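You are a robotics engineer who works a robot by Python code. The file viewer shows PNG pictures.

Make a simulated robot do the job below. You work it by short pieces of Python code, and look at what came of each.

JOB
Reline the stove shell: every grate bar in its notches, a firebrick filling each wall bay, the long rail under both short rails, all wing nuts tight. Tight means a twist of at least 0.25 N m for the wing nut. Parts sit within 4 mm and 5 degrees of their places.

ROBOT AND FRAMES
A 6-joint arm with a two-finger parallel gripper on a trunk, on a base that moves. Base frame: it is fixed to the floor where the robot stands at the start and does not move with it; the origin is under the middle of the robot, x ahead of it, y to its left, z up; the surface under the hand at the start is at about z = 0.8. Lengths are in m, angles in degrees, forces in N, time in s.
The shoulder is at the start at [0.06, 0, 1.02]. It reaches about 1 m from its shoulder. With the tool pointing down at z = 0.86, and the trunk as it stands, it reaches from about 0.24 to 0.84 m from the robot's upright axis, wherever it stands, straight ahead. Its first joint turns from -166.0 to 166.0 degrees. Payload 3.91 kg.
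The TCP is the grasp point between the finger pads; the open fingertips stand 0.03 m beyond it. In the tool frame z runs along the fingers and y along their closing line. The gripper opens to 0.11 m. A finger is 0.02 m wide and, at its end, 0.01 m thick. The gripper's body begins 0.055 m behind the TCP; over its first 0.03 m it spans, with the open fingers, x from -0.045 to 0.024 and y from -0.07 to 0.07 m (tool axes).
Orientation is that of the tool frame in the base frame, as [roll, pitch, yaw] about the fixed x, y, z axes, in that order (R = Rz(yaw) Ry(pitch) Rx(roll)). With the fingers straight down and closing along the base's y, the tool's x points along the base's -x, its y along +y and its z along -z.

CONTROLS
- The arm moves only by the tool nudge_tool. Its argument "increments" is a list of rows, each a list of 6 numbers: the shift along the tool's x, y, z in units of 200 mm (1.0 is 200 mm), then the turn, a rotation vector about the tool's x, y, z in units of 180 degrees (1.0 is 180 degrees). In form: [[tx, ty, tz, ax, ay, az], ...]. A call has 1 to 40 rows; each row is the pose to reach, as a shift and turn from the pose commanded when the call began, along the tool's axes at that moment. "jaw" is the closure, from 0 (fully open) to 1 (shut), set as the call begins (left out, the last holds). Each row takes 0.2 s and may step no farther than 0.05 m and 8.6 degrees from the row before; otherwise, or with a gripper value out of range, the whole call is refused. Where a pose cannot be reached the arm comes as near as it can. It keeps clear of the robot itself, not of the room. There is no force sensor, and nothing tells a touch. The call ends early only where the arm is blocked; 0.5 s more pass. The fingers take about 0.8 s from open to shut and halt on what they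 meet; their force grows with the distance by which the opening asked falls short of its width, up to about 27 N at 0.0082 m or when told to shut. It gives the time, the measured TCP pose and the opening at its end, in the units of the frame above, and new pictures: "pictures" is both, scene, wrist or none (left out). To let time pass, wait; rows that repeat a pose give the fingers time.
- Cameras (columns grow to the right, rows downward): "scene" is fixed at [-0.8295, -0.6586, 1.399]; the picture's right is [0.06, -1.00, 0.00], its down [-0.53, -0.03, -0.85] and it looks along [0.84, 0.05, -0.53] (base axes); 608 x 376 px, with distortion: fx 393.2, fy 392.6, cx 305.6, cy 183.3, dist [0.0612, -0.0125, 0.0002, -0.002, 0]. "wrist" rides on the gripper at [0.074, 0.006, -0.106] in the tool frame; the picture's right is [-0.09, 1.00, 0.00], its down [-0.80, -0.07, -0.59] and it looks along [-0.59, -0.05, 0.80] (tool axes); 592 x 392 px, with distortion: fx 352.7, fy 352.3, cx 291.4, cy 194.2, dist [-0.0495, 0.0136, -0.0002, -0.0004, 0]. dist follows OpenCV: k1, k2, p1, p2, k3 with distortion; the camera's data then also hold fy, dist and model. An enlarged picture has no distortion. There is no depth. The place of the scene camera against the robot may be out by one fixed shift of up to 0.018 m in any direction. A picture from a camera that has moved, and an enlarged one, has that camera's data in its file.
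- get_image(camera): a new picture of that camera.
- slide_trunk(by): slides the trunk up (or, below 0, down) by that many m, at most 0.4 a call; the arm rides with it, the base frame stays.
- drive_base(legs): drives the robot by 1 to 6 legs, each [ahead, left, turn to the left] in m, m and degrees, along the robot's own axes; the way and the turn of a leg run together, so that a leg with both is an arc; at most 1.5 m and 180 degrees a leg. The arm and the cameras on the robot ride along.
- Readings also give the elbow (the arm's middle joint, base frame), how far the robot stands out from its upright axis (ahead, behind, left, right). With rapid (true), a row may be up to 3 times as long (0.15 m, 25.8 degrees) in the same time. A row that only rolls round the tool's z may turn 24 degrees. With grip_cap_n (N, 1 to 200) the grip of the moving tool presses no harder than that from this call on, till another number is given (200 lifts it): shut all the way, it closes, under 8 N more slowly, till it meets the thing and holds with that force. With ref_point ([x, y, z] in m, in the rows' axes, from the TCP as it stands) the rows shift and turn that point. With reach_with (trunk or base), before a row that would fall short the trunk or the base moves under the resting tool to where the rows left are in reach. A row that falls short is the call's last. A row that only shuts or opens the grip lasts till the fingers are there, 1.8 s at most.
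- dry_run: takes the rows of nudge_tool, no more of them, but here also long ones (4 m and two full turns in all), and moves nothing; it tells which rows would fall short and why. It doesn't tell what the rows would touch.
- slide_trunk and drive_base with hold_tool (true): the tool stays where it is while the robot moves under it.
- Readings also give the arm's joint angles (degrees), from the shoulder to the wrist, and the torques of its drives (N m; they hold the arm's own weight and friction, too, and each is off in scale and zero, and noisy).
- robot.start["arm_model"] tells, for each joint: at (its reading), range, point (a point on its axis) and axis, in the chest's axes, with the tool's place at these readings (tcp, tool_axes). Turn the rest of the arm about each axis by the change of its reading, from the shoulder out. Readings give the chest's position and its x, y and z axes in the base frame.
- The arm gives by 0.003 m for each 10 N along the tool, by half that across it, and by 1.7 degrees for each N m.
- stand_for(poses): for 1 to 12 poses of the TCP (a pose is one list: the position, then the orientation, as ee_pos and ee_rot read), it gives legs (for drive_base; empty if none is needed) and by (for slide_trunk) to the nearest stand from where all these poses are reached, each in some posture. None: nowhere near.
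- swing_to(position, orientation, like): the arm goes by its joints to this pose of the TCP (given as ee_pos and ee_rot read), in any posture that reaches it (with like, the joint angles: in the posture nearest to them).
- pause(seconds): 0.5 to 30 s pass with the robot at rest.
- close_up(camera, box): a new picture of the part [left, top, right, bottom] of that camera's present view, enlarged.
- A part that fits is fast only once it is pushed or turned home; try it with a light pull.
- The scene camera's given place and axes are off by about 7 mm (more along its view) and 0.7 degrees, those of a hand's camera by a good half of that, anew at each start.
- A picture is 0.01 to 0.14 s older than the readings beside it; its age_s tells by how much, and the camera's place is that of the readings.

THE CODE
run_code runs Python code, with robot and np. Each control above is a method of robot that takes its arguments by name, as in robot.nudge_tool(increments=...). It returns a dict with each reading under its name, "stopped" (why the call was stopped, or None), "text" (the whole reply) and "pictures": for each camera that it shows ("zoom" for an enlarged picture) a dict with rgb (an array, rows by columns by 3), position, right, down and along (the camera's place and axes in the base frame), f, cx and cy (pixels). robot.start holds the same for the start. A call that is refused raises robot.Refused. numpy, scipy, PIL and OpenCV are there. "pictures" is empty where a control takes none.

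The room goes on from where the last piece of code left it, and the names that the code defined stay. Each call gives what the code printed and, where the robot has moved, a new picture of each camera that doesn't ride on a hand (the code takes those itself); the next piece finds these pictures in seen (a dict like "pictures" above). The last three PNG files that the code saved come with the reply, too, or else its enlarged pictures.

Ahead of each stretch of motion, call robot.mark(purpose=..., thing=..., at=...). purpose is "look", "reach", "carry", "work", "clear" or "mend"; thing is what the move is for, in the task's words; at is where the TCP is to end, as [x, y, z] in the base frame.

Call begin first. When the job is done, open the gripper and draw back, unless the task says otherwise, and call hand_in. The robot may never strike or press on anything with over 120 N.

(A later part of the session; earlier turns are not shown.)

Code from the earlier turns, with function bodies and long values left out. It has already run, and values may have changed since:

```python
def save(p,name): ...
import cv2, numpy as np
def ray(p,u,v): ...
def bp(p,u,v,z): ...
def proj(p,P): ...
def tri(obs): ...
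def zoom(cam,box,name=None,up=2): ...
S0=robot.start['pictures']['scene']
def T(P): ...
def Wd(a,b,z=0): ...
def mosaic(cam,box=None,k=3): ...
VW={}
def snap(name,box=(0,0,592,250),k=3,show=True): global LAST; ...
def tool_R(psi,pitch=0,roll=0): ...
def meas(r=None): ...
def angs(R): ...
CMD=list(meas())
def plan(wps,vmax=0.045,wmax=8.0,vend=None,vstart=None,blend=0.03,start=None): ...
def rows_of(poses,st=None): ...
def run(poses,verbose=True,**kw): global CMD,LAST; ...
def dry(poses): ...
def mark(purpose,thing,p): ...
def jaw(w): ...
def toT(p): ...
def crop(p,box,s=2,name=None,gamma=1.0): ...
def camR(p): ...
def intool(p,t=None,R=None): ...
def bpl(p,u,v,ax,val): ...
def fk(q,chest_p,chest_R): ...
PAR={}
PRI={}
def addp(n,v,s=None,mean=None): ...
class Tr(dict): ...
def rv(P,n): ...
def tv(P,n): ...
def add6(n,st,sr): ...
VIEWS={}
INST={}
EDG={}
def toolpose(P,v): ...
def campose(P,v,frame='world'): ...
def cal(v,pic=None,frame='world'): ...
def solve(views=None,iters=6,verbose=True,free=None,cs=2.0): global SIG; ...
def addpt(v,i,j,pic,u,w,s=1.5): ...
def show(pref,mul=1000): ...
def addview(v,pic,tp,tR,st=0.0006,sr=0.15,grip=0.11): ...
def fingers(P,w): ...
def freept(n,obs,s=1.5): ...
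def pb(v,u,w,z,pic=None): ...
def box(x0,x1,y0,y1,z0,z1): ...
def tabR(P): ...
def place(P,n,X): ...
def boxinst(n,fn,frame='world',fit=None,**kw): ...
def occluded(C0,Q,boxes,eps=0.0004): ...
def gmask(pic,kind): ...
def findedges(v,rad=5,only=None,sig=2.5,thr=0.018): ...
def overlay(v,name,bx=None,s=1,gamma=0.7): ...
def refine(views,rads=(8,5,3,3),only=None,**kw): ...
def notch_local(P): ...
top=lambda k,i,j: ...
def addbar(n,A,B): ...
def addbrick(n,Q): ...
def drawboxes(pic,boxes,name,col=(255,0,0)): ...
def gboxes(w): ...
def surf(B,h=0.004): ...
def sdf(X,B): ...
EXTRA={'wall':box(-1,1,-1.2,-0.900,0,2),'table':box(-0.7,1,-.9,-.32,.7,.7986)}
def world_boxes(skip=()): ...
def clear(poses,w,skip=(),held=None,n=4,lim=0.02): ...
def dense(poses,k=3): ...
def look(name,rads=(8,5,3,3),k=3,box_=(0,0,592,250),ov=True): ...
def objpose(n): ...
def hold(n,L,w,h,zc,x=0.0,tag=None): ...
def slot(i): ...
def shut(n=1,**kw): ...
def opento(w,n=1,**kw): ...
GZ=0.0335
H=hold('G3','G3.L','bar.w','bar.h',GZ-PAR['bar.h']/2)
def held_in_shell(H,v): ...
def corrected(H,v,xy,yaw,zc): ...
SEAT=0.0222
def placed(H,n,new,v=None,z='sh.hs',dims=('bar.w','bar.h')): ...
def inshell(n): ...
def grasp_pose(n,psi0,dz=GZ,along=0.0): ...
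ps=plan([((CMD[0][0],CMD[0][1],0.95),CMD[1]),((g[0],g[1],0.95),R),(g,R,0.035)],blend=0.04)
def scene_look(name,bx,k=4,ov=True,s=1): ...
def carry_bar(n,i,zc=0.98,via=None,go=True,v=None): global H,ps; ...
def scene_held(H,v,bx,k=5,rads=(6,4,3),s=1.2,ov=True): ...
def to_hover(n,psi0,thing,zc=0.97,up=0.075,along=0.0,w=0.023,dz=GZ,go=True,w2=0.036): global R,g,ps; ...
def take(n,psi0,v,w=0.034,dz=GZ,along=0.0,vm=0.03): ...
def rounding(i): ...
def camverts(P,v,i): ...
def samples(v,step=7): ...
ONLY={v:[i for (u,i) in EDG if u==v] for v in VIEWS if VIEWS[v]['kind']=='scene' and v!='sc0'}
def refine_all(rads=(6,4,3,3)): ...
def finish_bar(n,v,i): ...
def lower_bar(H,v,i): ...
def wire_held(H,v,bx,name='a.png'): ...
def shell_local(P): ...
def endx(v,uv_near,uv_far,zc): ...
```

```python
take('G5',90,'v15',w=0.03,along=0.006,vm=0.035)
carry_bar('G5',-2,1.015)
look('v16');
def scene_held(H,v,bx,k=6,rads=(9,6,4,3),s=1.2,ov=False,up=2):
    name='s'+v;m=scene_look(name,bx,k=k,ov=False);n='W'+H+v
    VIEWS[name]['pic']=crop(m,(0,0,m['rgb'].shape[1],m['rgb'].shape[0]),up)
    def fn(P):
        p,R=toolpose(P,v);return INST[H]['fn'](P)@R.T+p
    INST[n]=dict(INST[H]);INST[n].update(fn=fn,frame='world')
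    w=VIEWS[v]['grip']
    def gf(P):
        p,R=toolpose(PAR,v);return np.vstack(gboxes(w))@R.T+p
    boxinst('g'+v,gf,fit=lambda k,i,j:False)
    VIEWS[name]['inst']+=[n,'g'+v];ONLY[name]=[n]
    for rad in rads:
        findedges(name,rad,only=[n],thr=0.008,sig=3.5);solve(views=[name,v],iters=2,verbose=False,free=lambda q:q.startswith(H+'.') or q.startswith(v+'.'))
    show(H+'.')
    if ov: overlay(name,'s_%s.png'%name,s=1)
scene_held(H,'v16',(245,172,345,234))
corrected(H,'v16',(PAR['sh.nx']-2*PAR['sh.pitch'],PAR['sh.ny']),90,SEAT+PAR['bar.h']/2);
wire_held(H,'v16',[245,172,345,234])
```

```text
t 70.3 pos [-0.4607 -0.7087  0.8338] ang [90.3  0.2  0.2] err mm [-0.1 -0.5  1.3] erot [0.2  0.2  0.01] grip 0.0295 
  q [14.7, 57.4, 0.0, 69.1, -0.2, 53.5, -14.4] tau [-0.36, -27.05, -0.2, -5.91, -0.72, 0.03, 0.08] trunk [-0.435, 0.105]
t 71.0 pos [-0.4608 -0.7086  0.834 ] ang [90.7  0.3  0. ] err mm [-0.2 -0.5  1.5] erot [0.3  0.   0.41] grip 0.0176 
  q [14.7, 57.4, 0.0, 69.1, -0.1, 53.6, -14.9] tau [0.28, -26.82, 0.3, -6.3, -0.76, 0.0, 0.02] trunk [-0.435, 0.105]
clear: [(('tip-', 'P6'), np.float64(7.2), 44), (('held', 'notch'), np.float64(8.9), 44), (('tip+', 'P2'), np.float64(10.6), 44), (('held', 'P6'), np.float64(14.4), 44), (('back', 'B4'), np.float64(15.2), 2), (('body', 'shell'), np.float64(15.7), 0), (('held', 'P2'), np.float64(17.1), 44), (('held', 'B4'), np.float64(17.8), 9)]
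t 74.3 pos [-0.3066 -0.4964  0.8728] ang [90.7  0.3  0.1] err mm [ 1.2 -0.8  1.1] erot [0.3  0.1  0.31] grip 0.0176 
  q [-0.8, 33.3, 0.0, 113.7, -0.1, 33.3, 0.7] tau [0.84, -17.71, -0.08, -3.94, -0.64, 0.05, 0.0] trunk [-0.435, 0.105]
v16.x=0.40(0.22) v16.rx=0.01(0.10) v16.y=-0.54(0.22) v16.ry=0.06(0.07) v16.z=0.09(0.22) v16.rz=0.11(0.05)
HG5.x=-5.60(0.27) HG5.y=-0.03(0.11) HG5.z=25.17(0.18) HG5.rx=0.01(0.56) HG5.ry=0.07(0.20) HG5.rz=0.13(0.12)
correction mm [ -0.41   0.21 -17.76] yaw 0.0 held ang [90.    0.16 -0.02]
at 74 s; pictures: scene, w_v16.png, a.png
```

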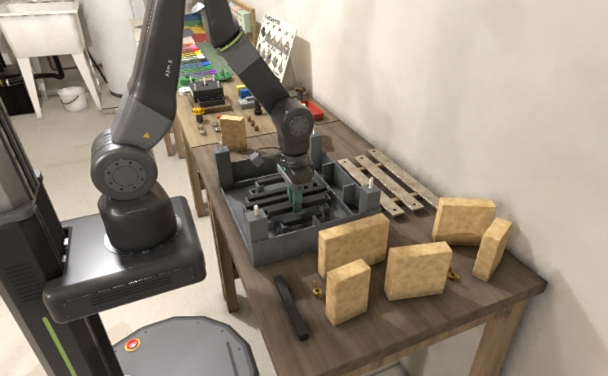

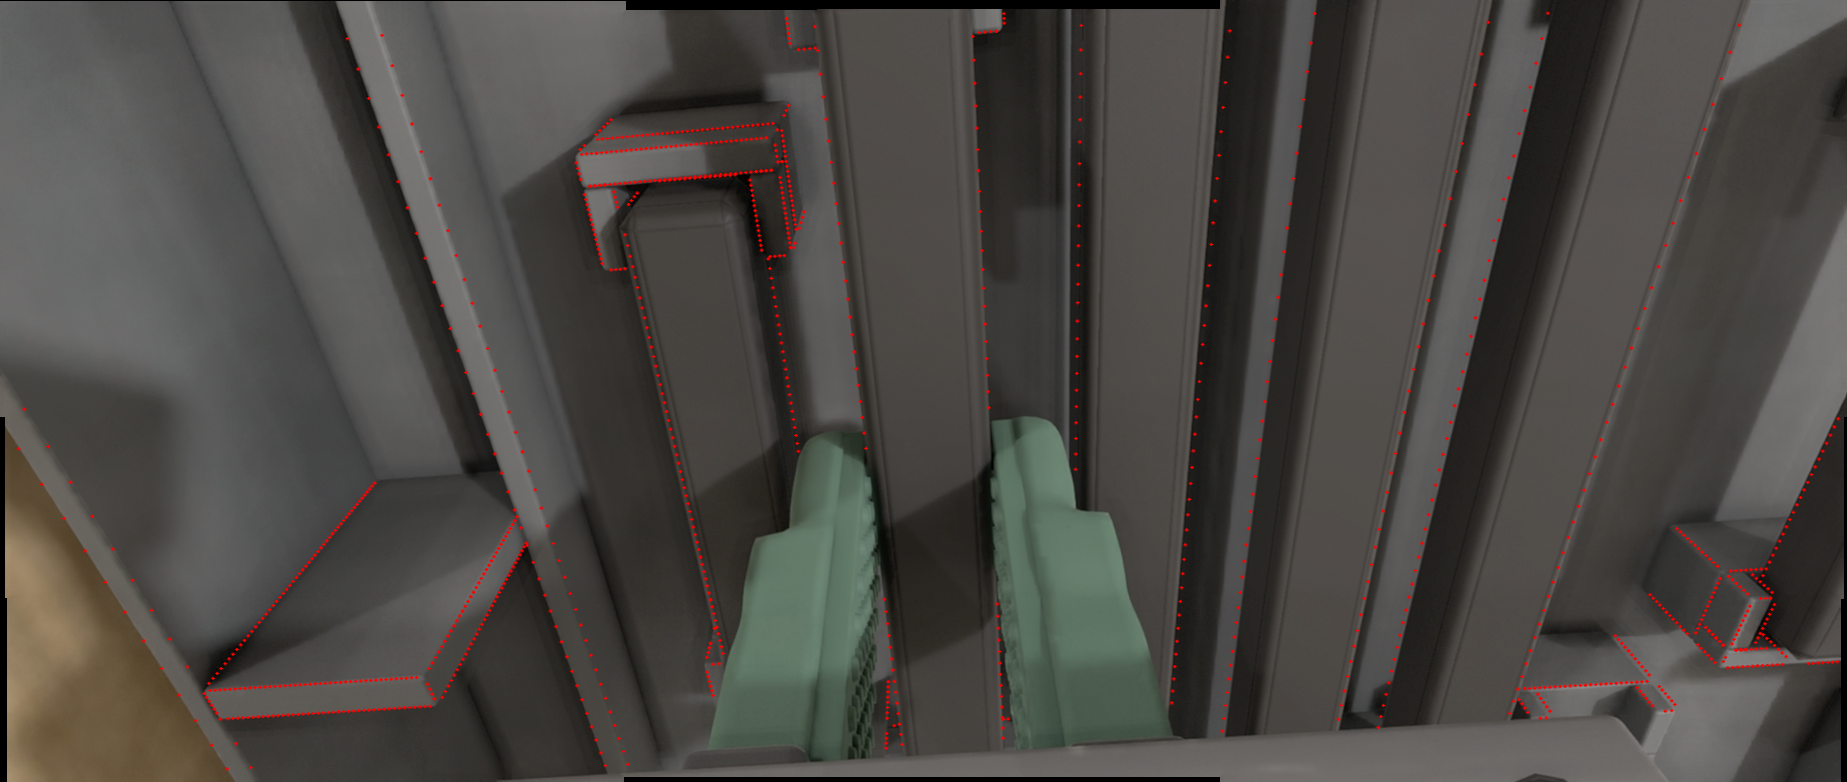

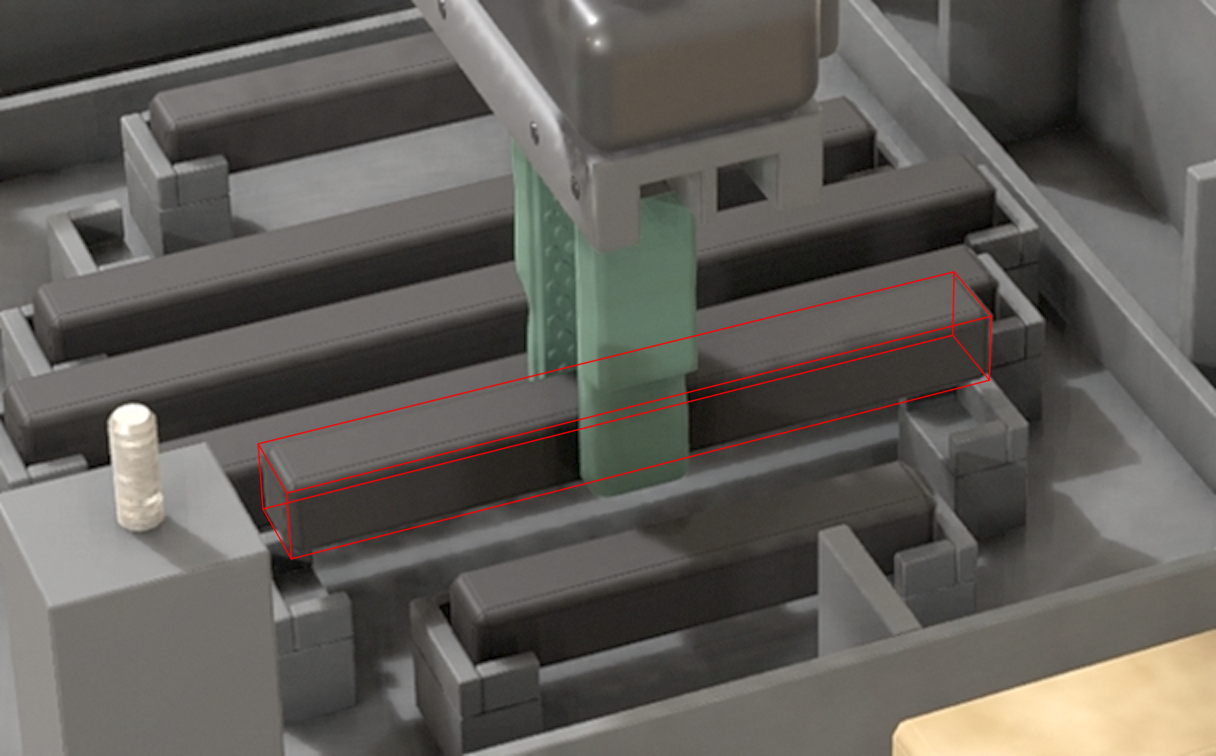

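```python
finish_bar('G5','v16',-2)
ZA=zoom('scene',[245,172,345,234],'a.png')
EXTRA['nut1']=box(-0.572,-0.518,-0.463,-0.439,0.798,0.822)
to_hover('G1',0,'grate bar',zc=1.01,up=0.14,along=0.006,go=False,w2=0.03)
print(len(ps));dry(ps)
for al in(0,0.006,0.012,0.018):
    g_,R_=grasp_pose('G1',0,GZ,al);clear([(g_+[0,0,z],R_) for z in np.linspace(.12,0,13)],0.03,skip=('table','G1'),lim=.03)
```

```text
correction mm [ -0.41   0.21 -17.76] yaw 0.0 held ang [90.    0.16 -0.02]
z 0.8532854706879501
t 75.4 pos [-0.3087 -0.4952  0.8548] ang [90.7  0.3  0. ] err mm [-0.5  0.2  1.5] erot [0.3  0.   0.31] grip 0.0176 
  q [-0.7, 35.9, 0.0, 114.2, 0.0, 30.1, 0.5] tau [0.27, -16.3, 0.02, -3.31, -0.59, 0.23, 0.02] trunk [-0.435, 0.105]
t 76.2 pos [-0.3084 -0.4952  0.8543] ang [90.7  0.3  0. ] err mm [-0.2  0.1  1. ] erot [0.3  0.   0.31] grip 0.0226 
  q [-0.7, 36.0, 0.0, 114.3, -0.1, 30.0, 0.6] tau [0.25, -15.96, 0.18, -3.17, -0.38, 0.1, -0.06] trunk [-0.435, 0.105]
clear: [(('tip-', 'P6'), np.float64(1.5), 0), (('tip+', 'P5'), np.float64(2.5), 1), (('tip-', 'P5'), np.float64(2.5), 0), (('tip+', 'P2'), np.float64(4.8), 0), (('fing-', 'P6'), np.float64(17.2), 0), (('fing-', 'P5'), np.float64(17.9), 0), (('fing+', 'P5'), np.float64(18.0), 0)]
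clear: [(('back', 'B2'), np.float64(16.3), 6)]
18
every row is in reach
clear: [(('body', 'B2'), np.float64(14.4), 10), (('back', 'B2'), np.float64(16.3), 10), (('fing+', 'nut1'), np.float64(23.5), 12), (('tip+', 'nut1'), np.float64(26.6), 11), (('camera', 'shell'), np.float64(27.6), 12)]
clear: [(('back', 'B2'), np.float64(16.3), 10), (('body', 'B2'), np.float64(20.4), 10), (('camera', 'shell'), np.float64(22.3), 12), (('fing+', 'nut1'), np.float64(23.4), 12), (('tip+', 'nut1'), np.float64(26.5), 11)]
clear: [(('camera', 'shell'), np.float64(17.3), 12), (('back', 'B2'), np.float64(17.5), 10), (('fing+', 'nut1'), np.float64(23.3), 12), (('camera', 'stud'), np.float64(25.5), 12), (('body', 'B2'), np.float64(26.3), 10), (('tip+', 'nut1'), np.float64(26.4), 11)]
clear: [(('camera', 'shell'), np.float64(13.3), 12), (('camera', 'stud'), np.float64(19.5), 12), (('back', 'B2'), np.float64(20.5), 10), (('fing+', 'nut1'), np.float64(23.2), 12), (('tip+', 'nut1'), np.float64(26.3), 11)]
at 76 s; pictures: scene, a.png
```

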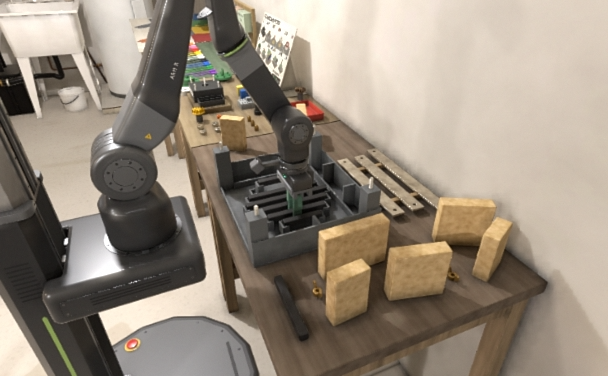

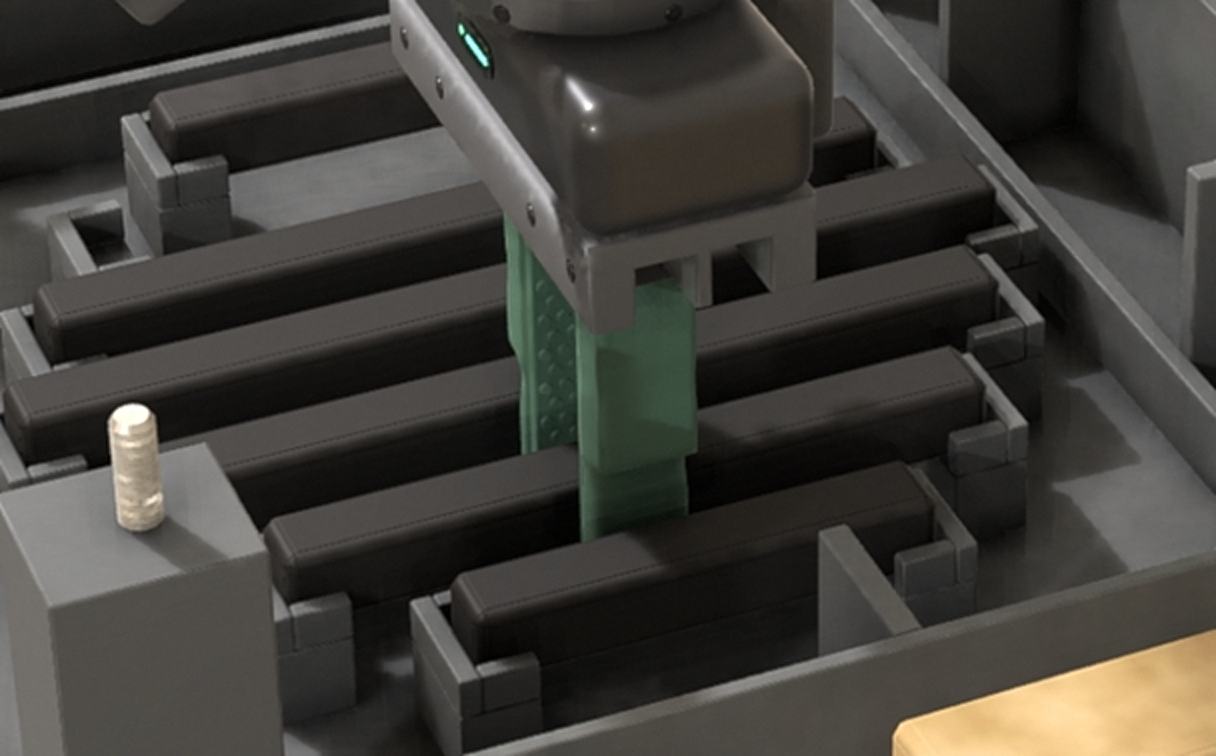

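```python
def reset_placed(n,i):
    s,y=slot(i)
    for k,v,sg in(('x',s[0],.0006),('y',s[1],.001),('yaw',np.radians(y),.004),('dz',.0003,.0003)): addp(n+'.'+k,v,sg)
for n,i in(('P3',1),('P7',0),('P4',3),('P2',-1),('P6',-3),('P5',-2)): reset_placed(n,i)
for k in list(EDG):
    if k[1][0]=='P': findedges(k[0],3,[k[1]])
run(ps)
look('v17');show('G1');show('P')
```

```text
t 81.0 pos [-0.5522 -0.3882  0.9726] ang [-0.7  0.   0.1] err mm [ 0.  -0.9  0.4] erot [ 0.1 -0.   0.2] grip 0.0226 
  q [42.1, 23.3, 0.0, 103.8, -0.1, 52.9, 49.1] tau [-0.26, -14.48, -0.2, -6.37, -0.74, 0.06, -0.02] trunk [-0.435, 0.105]
v17.x=0.28(0.37) v17.rx=-0.02(0.10) v17.y=0.23(0.38) v17.ry=0.09(0.10) v17.z=-0.08(0.37) v17.rz=0.06(0.08)
G1.x=-558.69(0.61) G1.y=-387.32(0.35) G1.yaw=179.17(0.12) G1.L=153.60(0.68)
P3.x=-208.63(0.17) P3.y=-500.91(0.75) P3.yaw=90.44(0.09) P3.dz=0.22(0.15) P7.x=-241.79(0.18) P7.y=-501.08(1.00) P7.yaw=90.39(0.10) P7.dz=0.32(0.16) P4.x=-142.85(0.31) P4.y=-500.58(0.41) P4.yaw=90.39(0.21) P4.dz=0.32(0.27) P2.x=-274.50(0.20) P2.y=-501.31(1.00) P2.yaw=90.34(0.12) P2.dz=0.16(0.28) P6.x=-340.82(0.22) P6.y=-501.77(0.35) P6.yaw=90.33(0.18) P6.dz=0.31(0.29) P5.x=-307.77(0.00) P5.y=-501.52(0.00) P5.yaw=90.38(0.00) P5.dz=0.30(0.00)
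at 81 s; pictures: scene, w_v17.png
```

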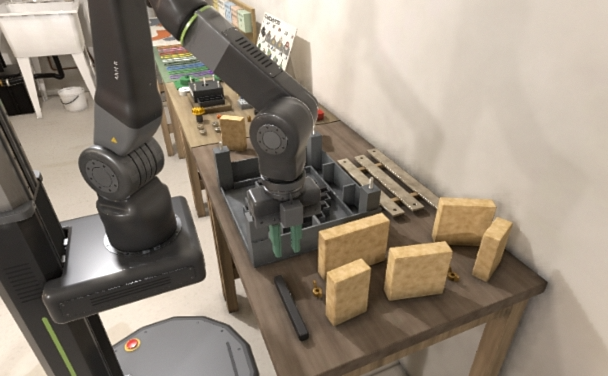

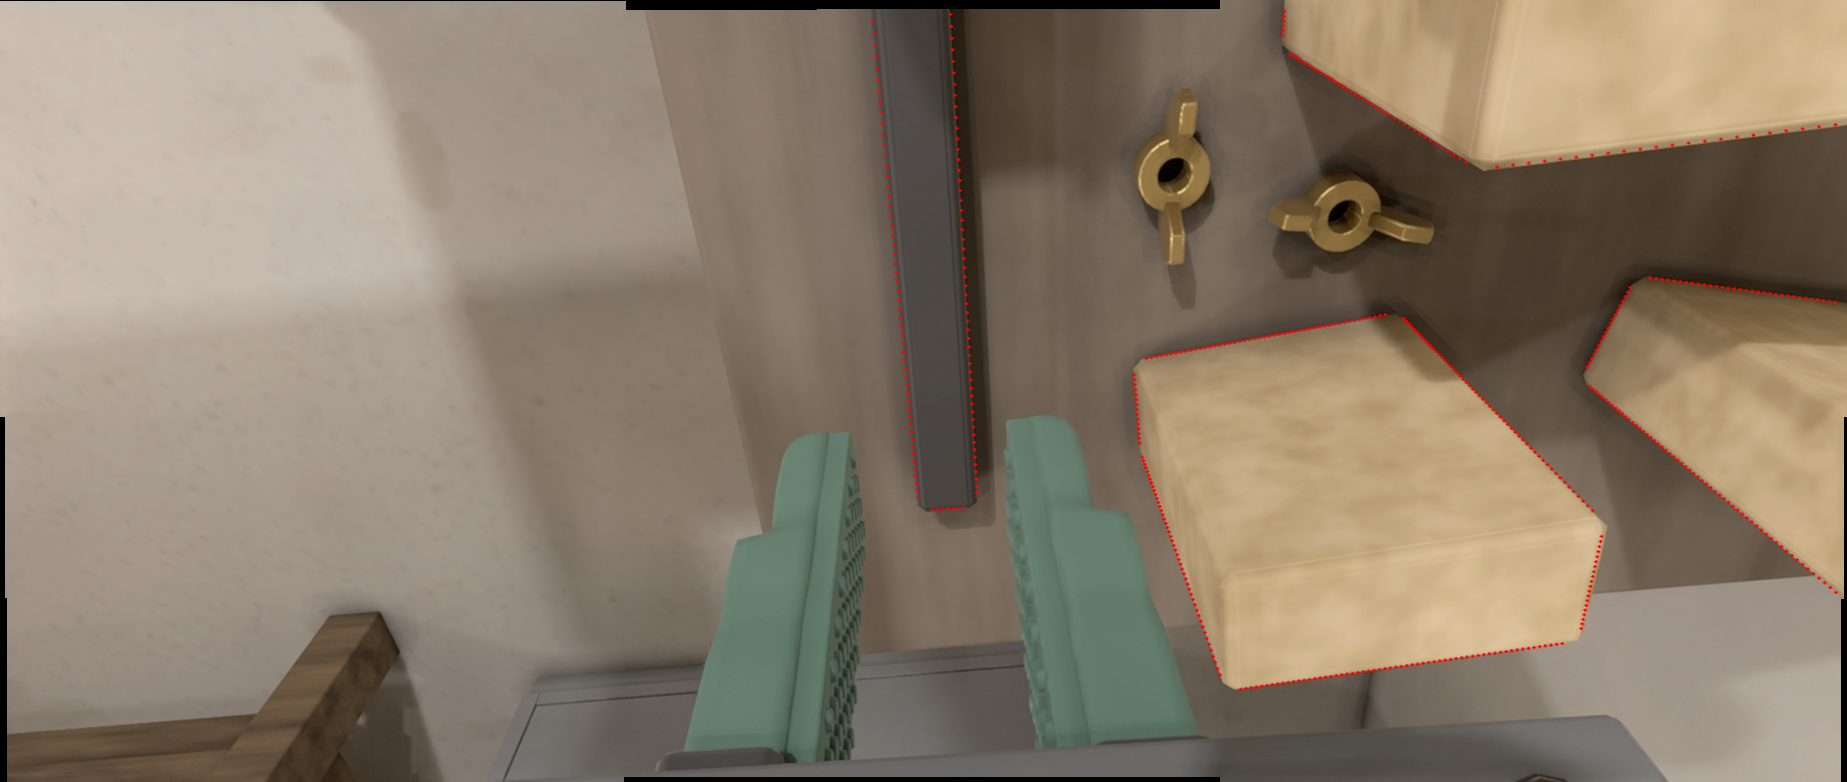

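```python
take('G1',0,'v17',w=0.03,along=0.006,vm=0.035)
carry_bar('G1',2,1.015,go=False)
```

```text
t 82.6 pos [-0.5526 -0.388   0.8325] ang [-0.7  0.1  0.2] err mm [ 0.1 -0.6  0.5] erot [ 0.2  -0.1   0.13] grip 0.0295 
  q [42.2, 41.5, 0.0, 109.1, -0.1, 29.6, 49.1] tau [-0.07, -18.24, 0.2, -2.53, -0.49, -0.06, 0.03] trunk [-0.435, 0.105]
t 83.4 pos [-0.5533 -0.3885  0.8323] ang [-0.7  0.2  0.3] err mm [-0.6 -1.1  0.3] erot [ 0.3  -0.2   0.13] grip 0.0176 
  q [42.2, 41.5, 0.0, 108.9, -0.1, 29.8, 49.1] tau [0.81, -19.01, 0.29, -2.91, -0.6, -0.18, -0.04] trunk [-0.435, 0.105]
clear: [(('tip-', 'P3'), np.float64(7.2), 59), (('tip+', 'P4'), np.float64(7.4), 59), (('held', 'notch'), np.float64(8.8), 59), (('held', 'P3'), np.float64(14.7), 59), (('held', 'P4'), np.float64(15.1), 59), (('back', 'B2'), np.float64(16.2), 2)]
at 83 s; pictures: scene
```

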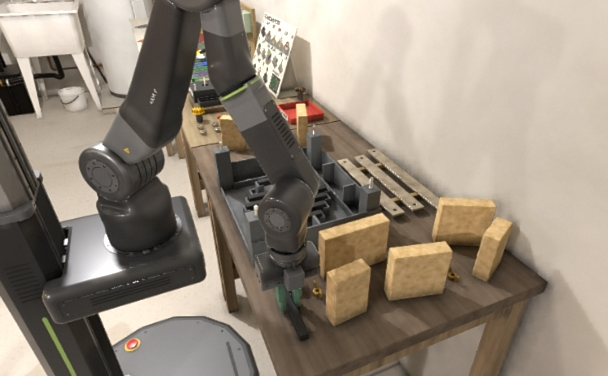

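```python
run(ps)
look('v18');scene_held(H,'v18',(235,150,335,212))
corrected(H,'v18',(PAR['sh.nx']+2*PAR['sh.pitch'],PAR['sh.ny']),90,SEAT+PAR['bar.h']/2);
wire_held(H,'v18',[235,150,335,212])
```

```text
t 88.5 pos [-0.176  -0.4958  0.8728] ang [90.3  0.3  0.2] err mm [-0.1 -1.1  1.4] erot [ 0.3   0.2  -0.09] grip 0.0176 
  q [-22.1, 33.6, 0.0, 113.4, -0.2, 33.3, 22.3] tau [-0.49, -16.2, 0.16, -3.7, -0.65, -0.04, 0.1] trunk [-0.435, 0.105]
v18.x=-0.36(0.17) v18.rx=0.04(0.09) v18.y=-0.36(0.19) v18.ry=-0.08(0.07) v18.z=0.02(0.20) v18.rz=-0.21(0.05)
HG1.x=-5.73(0.30) HG1.y=-0.10(0.11) HG1.z=24.58(0.16) HG1.rx=-0.05(0.56) HG1.ry=0.00(0.18) HG1.rz=0.02(0.13)
correction mm [  0.51   0.12 -18.26] yaw 0.23 held ang [89.77  0.12 -0.2 ]
at 89 s; pictures: scene, w_v18.png, a.png
```

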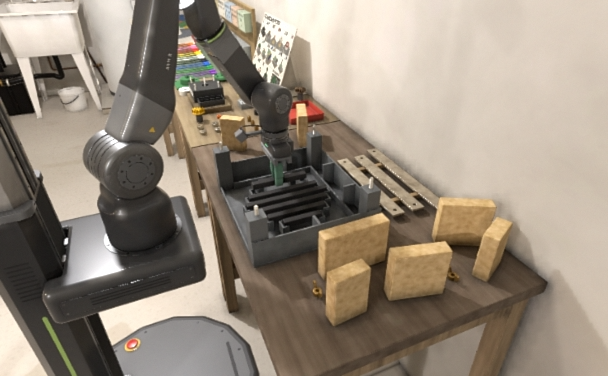

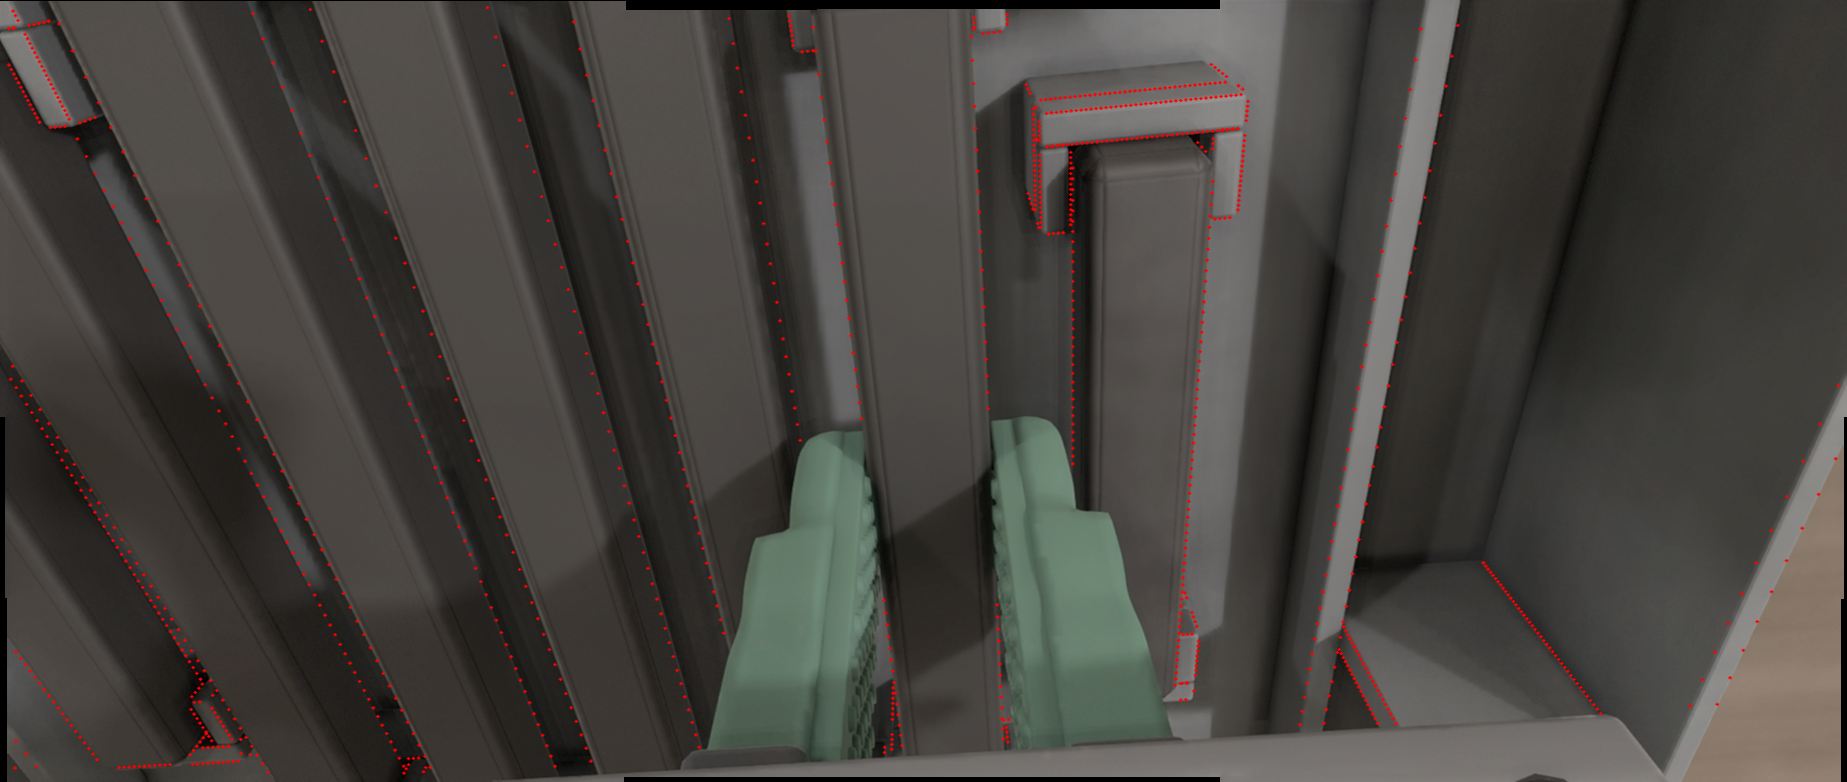

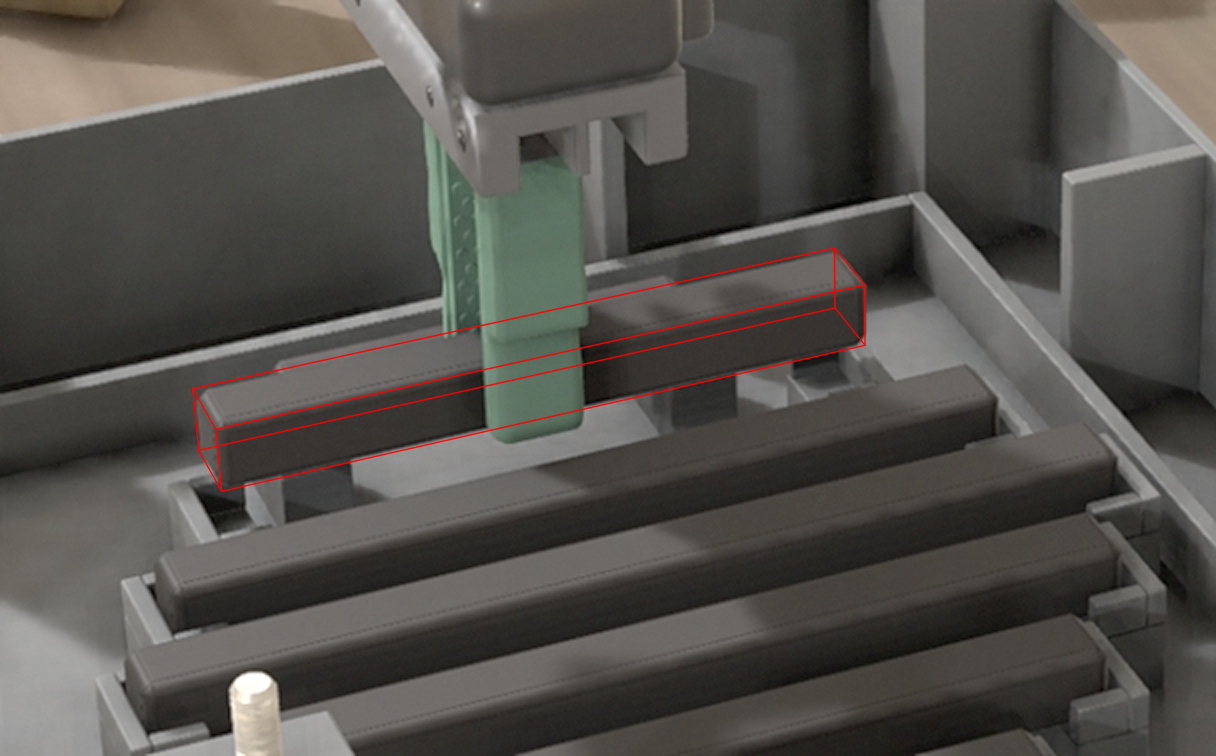

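```python
finish_bar('G1','v18',2);reset_placed('P1',2)
ZA=zoom('scene',[235,150,335,212],'a.png')
BZ=0.108   # TCP above the brick's foot
to_hover('B6',60,'firebrick',zc=1.0,up=0.075,dz=BZ,go=False,w2=0.048)
print(len(ps));dry(ps)
```

```text
correction mm [  0.51   0.12 -18.26] yaw 0.23 held ang [89.77  0.12 -0.2 ]
z 0.8531127005510754
t 89.7 pos [-0.1755 -0.4949  0.8535] ang [90.9  0.2 -0.3] err mm [-0.  -0.3  0.4] erot [ 0.2  -0.3   0.28] grip 0.0176 
  q [-22.0, 36.2, 0.0, 113.8, 0.5, 30.0, 21.2] tau [0.18, -16.68, -0.12, -2.9, -0.59, -0.12, 0.06] trunk [-0.435, 0.105]
t 90.7 pos [-0.1755 -0.4942  0.8541] ang [90.8  0.   0. ] err mm [-0.   0.3  1. ] erot [ 0.   -0.    0.18] grip 0.0226 
  q [-22.1, 36.3, 0.0, 113.9, 0.1, 29.8, 21.7] tau [0.18, -16.36, 0.02, -2.65, -0.48, -0.01, 0.01] trunk [-0.435, 0.105]
clear: [(('tip-', 'P1'), np.float64(2.0), 0), (('tip+', 'P4'), np.float64(2.1), 0), (('tip-', 'P3'), np.float64(2.5), 1), (('tip+', 'P1'), np.float64(2.9), 1), (('fing+', 'P4'), np.float64(17.7), 0), (('fing-', 'P1'), np.float64(17.8), 0), (('fing-', 'P3'), np.float64(17.8), 0), (('fing+', 'P1'), np.float64(17.9), 0)]
clear: []
13
every row is in reach
at 91 s; pictures: scene, a.png
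```

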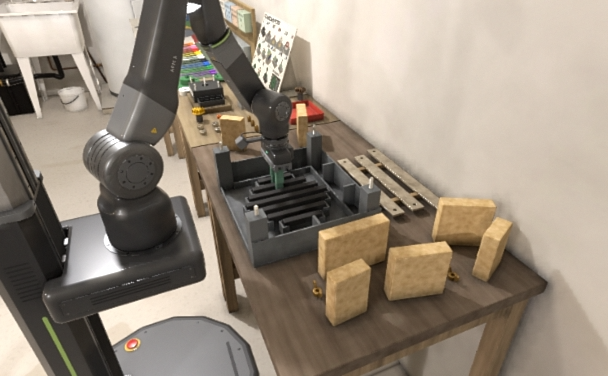

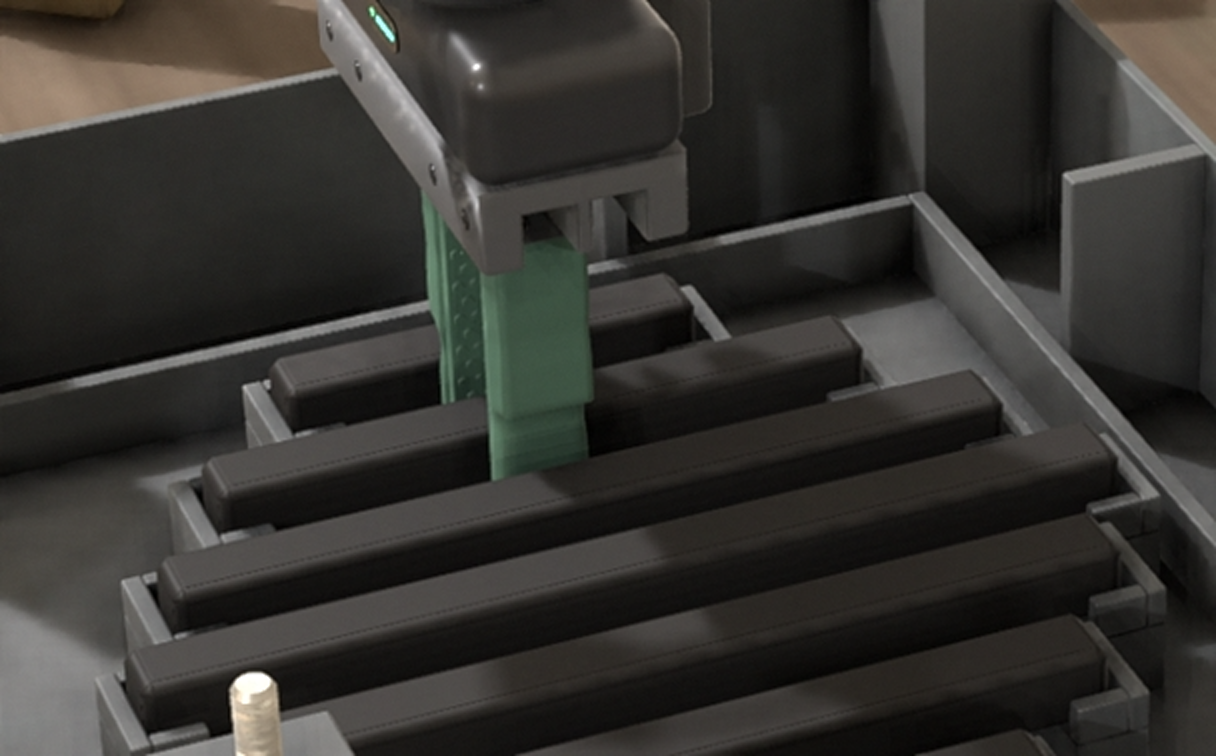

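```python
run(ps)
look('v19');show('B6');show('br')
```

```text
t 93.8 pos [ 0.1519 -0.455   0.9814] ang [53.9 -0.1  0.2] err mm [1.2 0.8 0.5] erot [0.04 0.22 0.44] grip 0.0226 
  q [-59.3, 35.2, 0.0, 82.9, 0.0, 62.0, 95.9] tau [-0.15, -19.55, 0.06, -6.41, -0.7, -0.13, 0.0] trunk [-0.435, 0.105]
v19.x=0.82(0.33) v19.rx=0.01(0.07) v19.y=-0.63(0.30) v19.ry=0.11(0.07) v19.z=0.02(0.35) v19.rz=0.19(0.05)
B6.x=150.50(0.27) B6.y=-455.50(0.30) B6.yaw=53.55(0.18) B6.L=75.96(0.26)
br.t=31.53(0.10) br.h=112.87(0.17)
at 94 s; pictures: scene, w_v19.png
```

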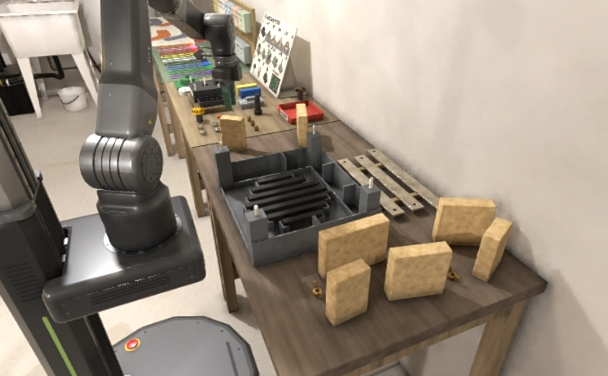

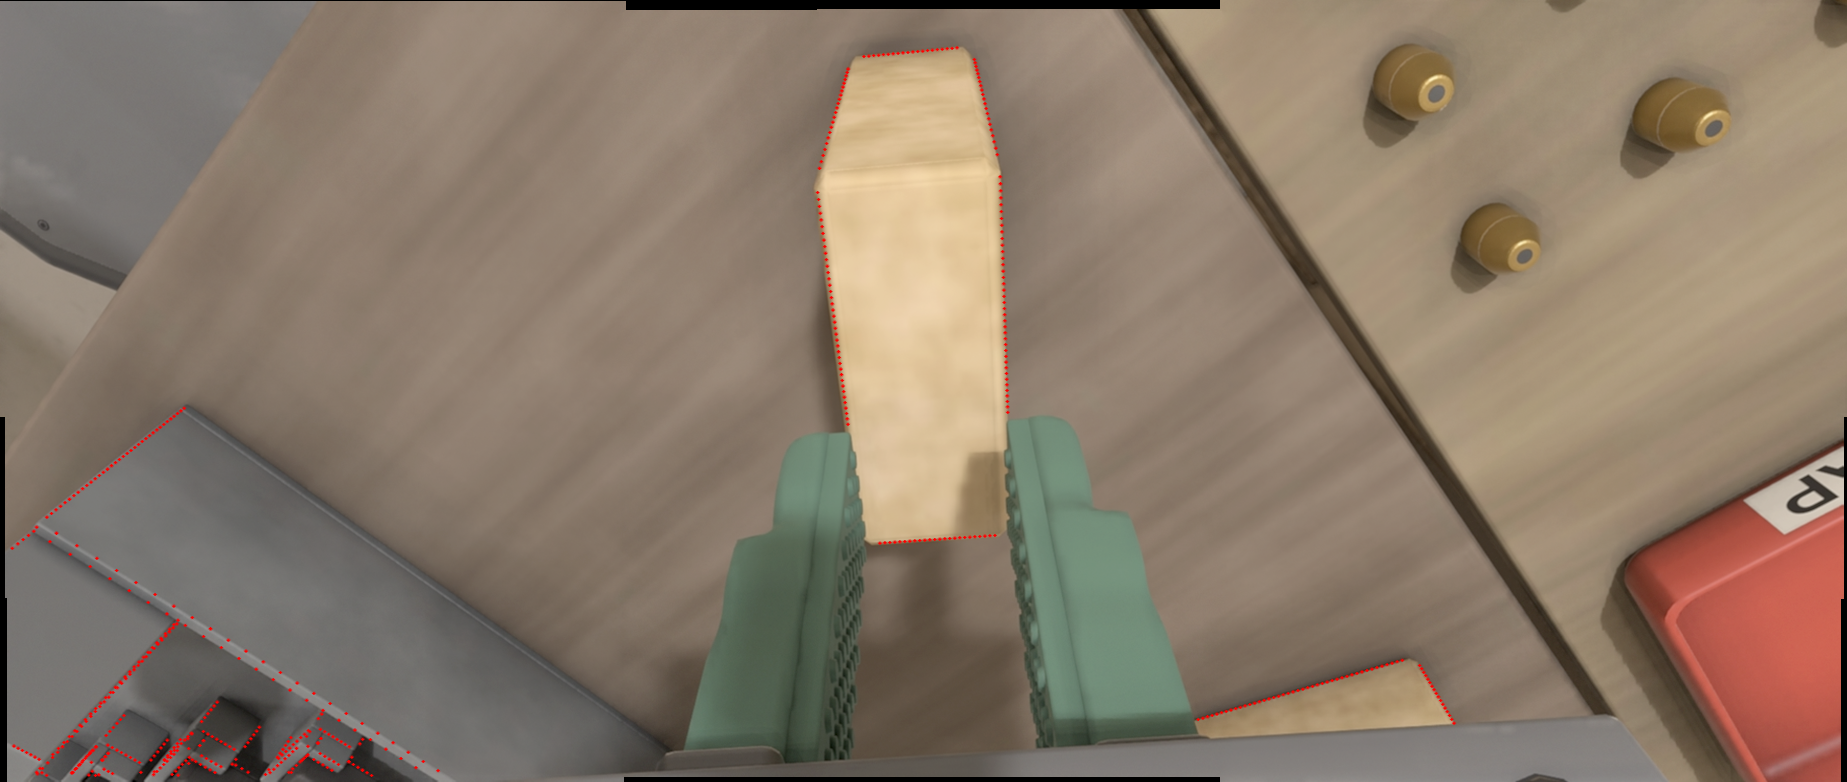

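```python
def bay(name):
    g=lambda k:PAR['sh.'+k];xs=(g('kx1')+g('wx0'))/2;yb=-(g('ky1')+g('wy0'))/2
    d={'LF':(xs,g('dL')+g('td'),g('py0')),'LR':(xs,-g('pyb0'),g('dL')-g('td')),'RF':(-xs,g('dR')+g('td'),g('py0')),'RR':(-xs,-g('pyb0'),g('dR')-g('td')),
       'BL':(yb,g('dB2')+g('td'),g('px0')),'BM':(yb,g('dB1')+g('td'),g('dB2')-g('td')),'BR':(yb,-g('px0'),g('dB1')-g('td'))}[name]
    m=(d[1]+d[2])/2
    return ((m,d[0]),0,d[2]-d[1]) if name[0]=='B' else ((d[0],m),90,d[2]-d[1])
for b in('LF','LR','RF','RR','BL','BM','BR'):print(b,np.round(bay(b)[0],4),round(bay(b)[2],4))
FLOOR=0.004
def carry_brick(n,b,psi,zc=1.06,zh=0.128,via=None,lift=None,go=False):
    global H,ps
    p,y=objpose(n);x=float((p-CMD[0])@CMD[1][:,0])
    H=hold(n,n+'.L','br.t','br.h',BZ-PAR['br.h']/2,x=x)
    PRI[H+'.x']=(x,.002);PRI[H+'.ry']=(0,.02)
    xy,yaw,L=bay(b);assert 0.002<L-PAR[n+'.L']<0.007,(L,PAR[n+'.L'])
    s=place(PAR,'sh',np.array([[xy[0],xy[1],0]]))[0];Rs=tool_R(psi+np.degrees(PAR['sh.yaw']));s=s-Rs[:,0]*x
    hv=s+[0,0,BZ+zh]
    ps=plan([((CMD[0][0],CMD[0][1],lift or zc),CMD[1])]+(via or [])+[((s[0],s[1],max(zc,hv[2]+.002)),Rs),(hv,Rs)],blend=0.04,vmax=0.04)
    clear(dense(ps),0.032,held=INST[H]['fn'](PAR),skip=('table',));dry(ps);print(len(ps))
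    mark('carry','firebrick',s+[0,0,BZ+FLOOR])
    if go: run(ps)
take('B6',60,'v19',w=0.048,dz=BZ,vm=0.012)
carry_brick('B6','LR',90,zc=1.05)
```

```text
LF [0.1609 0.0412] 0.1551
LR [ 0.1609 -0.0819] 0.0794
RF [-0.1609  0.0603] 0.117
RR [-0.1609 -0.0628] 0.1176
BL [ 0.104  -0.1387] 0.0792
BM [-0.0001 -0.1387] 0.1172
BR [-0.104  -0.1387] 0.0791
t 95.6 pos [ 0.151  -0.4554  0.9064] ang [53.4 -0.2  0.2] err mm [0.5 0.1 0.4] erot [-0.04  0.28 -0.15] grip 0.0478 
  q [-59.4, 41.8, 0.0, 86.5, 0.0, 51.8, 96.4] tau [0.53, -21.69, 0.19, -5.63, -0.67, -0.15, -0.03] trunk [-0.435, 0.105]
t 96.6 pos [ 0.1506 -0.4553  0.9068] ang [53.8 -0.1  0.3] err mm [0.1 0.2 0.8] erot [0.1  0.3  0.25] grip 0.0318 
  q [-59.3, 41.8, 0.0, 86.5, -0.1, 52.0, 96.1] tau [-0.29, -20.3, -0.01, -5.87, -0.7, -0.19, -0.02] trunk [-0.435, 0.105]
clear: [(('held', 'shell'), np.float64(9.8), 35), (('held', 'stud'), np.float64(13.4), 35)]
every row is in reach
12
at 97 s; pictures: scene
```

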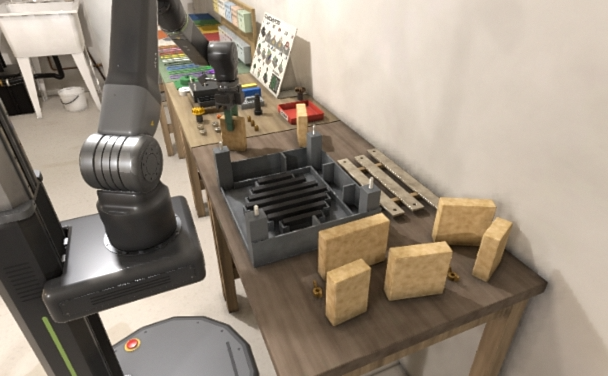

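```python
PRI['br.t']=(0.032,.0002)
run(ps)
def brick_check(v,b,bx=None):
    look(v,rads=(14,8,5,3))
    p,R=toolpose(PAR,v);uv=proj(cal('sc0',S0),INST[H]['fn'](PAR)@R.T+p);c=uv.mean(0);hh=max(np.ptp(uv[:,1])/2+12,np.ptp(uv[:,0])*.31+8,33)
    bx=bx or [int(c[0]-hh*1.617),int(c[1]-hh),int(c[0]+hh*1.617),int(c[1]+hh)]
    scene_held(H,v,bx,k=min(6,376/(bx[3]-bx[1])),rads=(12,7,4,3))
    xy,yaw,L=bay(b);c,a=held_in_shell(H,v);print('off mm',((c[:2]-xy)*1000).round(2),'foot z',round((c[2]-PAR['br.h']/2)*1000,1),'ang',a.round(2))
    wire_held(H,v,bx)
brick_check('v20','LR')
```

```text
t 99.4 pos [-0.0809 -0.59    1.0336] ang [90.6  0.  -0.1] err mm [-0.6  0.6 -0.8] erot [ 0.  -0.1  0.2] grip 0.0318 
  q [-28.3, 27.7, 0.0, 84.8, 0.1, 67.5, 28.0] tau [0.04, -20.46, 0.1, -8.89, -1.26, 0.02, 0.02] trunk [-0.435, 0.105]
v20.x=0.01(0.24) v20.rx=-0.05(0.08) v20.y=0.24(0.30) v20.ry=-0.09(0.06) v20.z=-0.29(0.25) v20.rz=-0.02(0.04)
HB6.x=-0.18(0.15) HB6.y=-0.11(0.12) HB6.z=50.87(0.23) HB6.rx=0.16(0.13) HB6.ry=0.21(0.18) HB6.rz=0.08(0.20)
off mm [-0.19 -0.22] foot z 128.5 ang [89.9   0.26  0.02]
at 99 s; pictures: scene, w_v20.png, a.png
```

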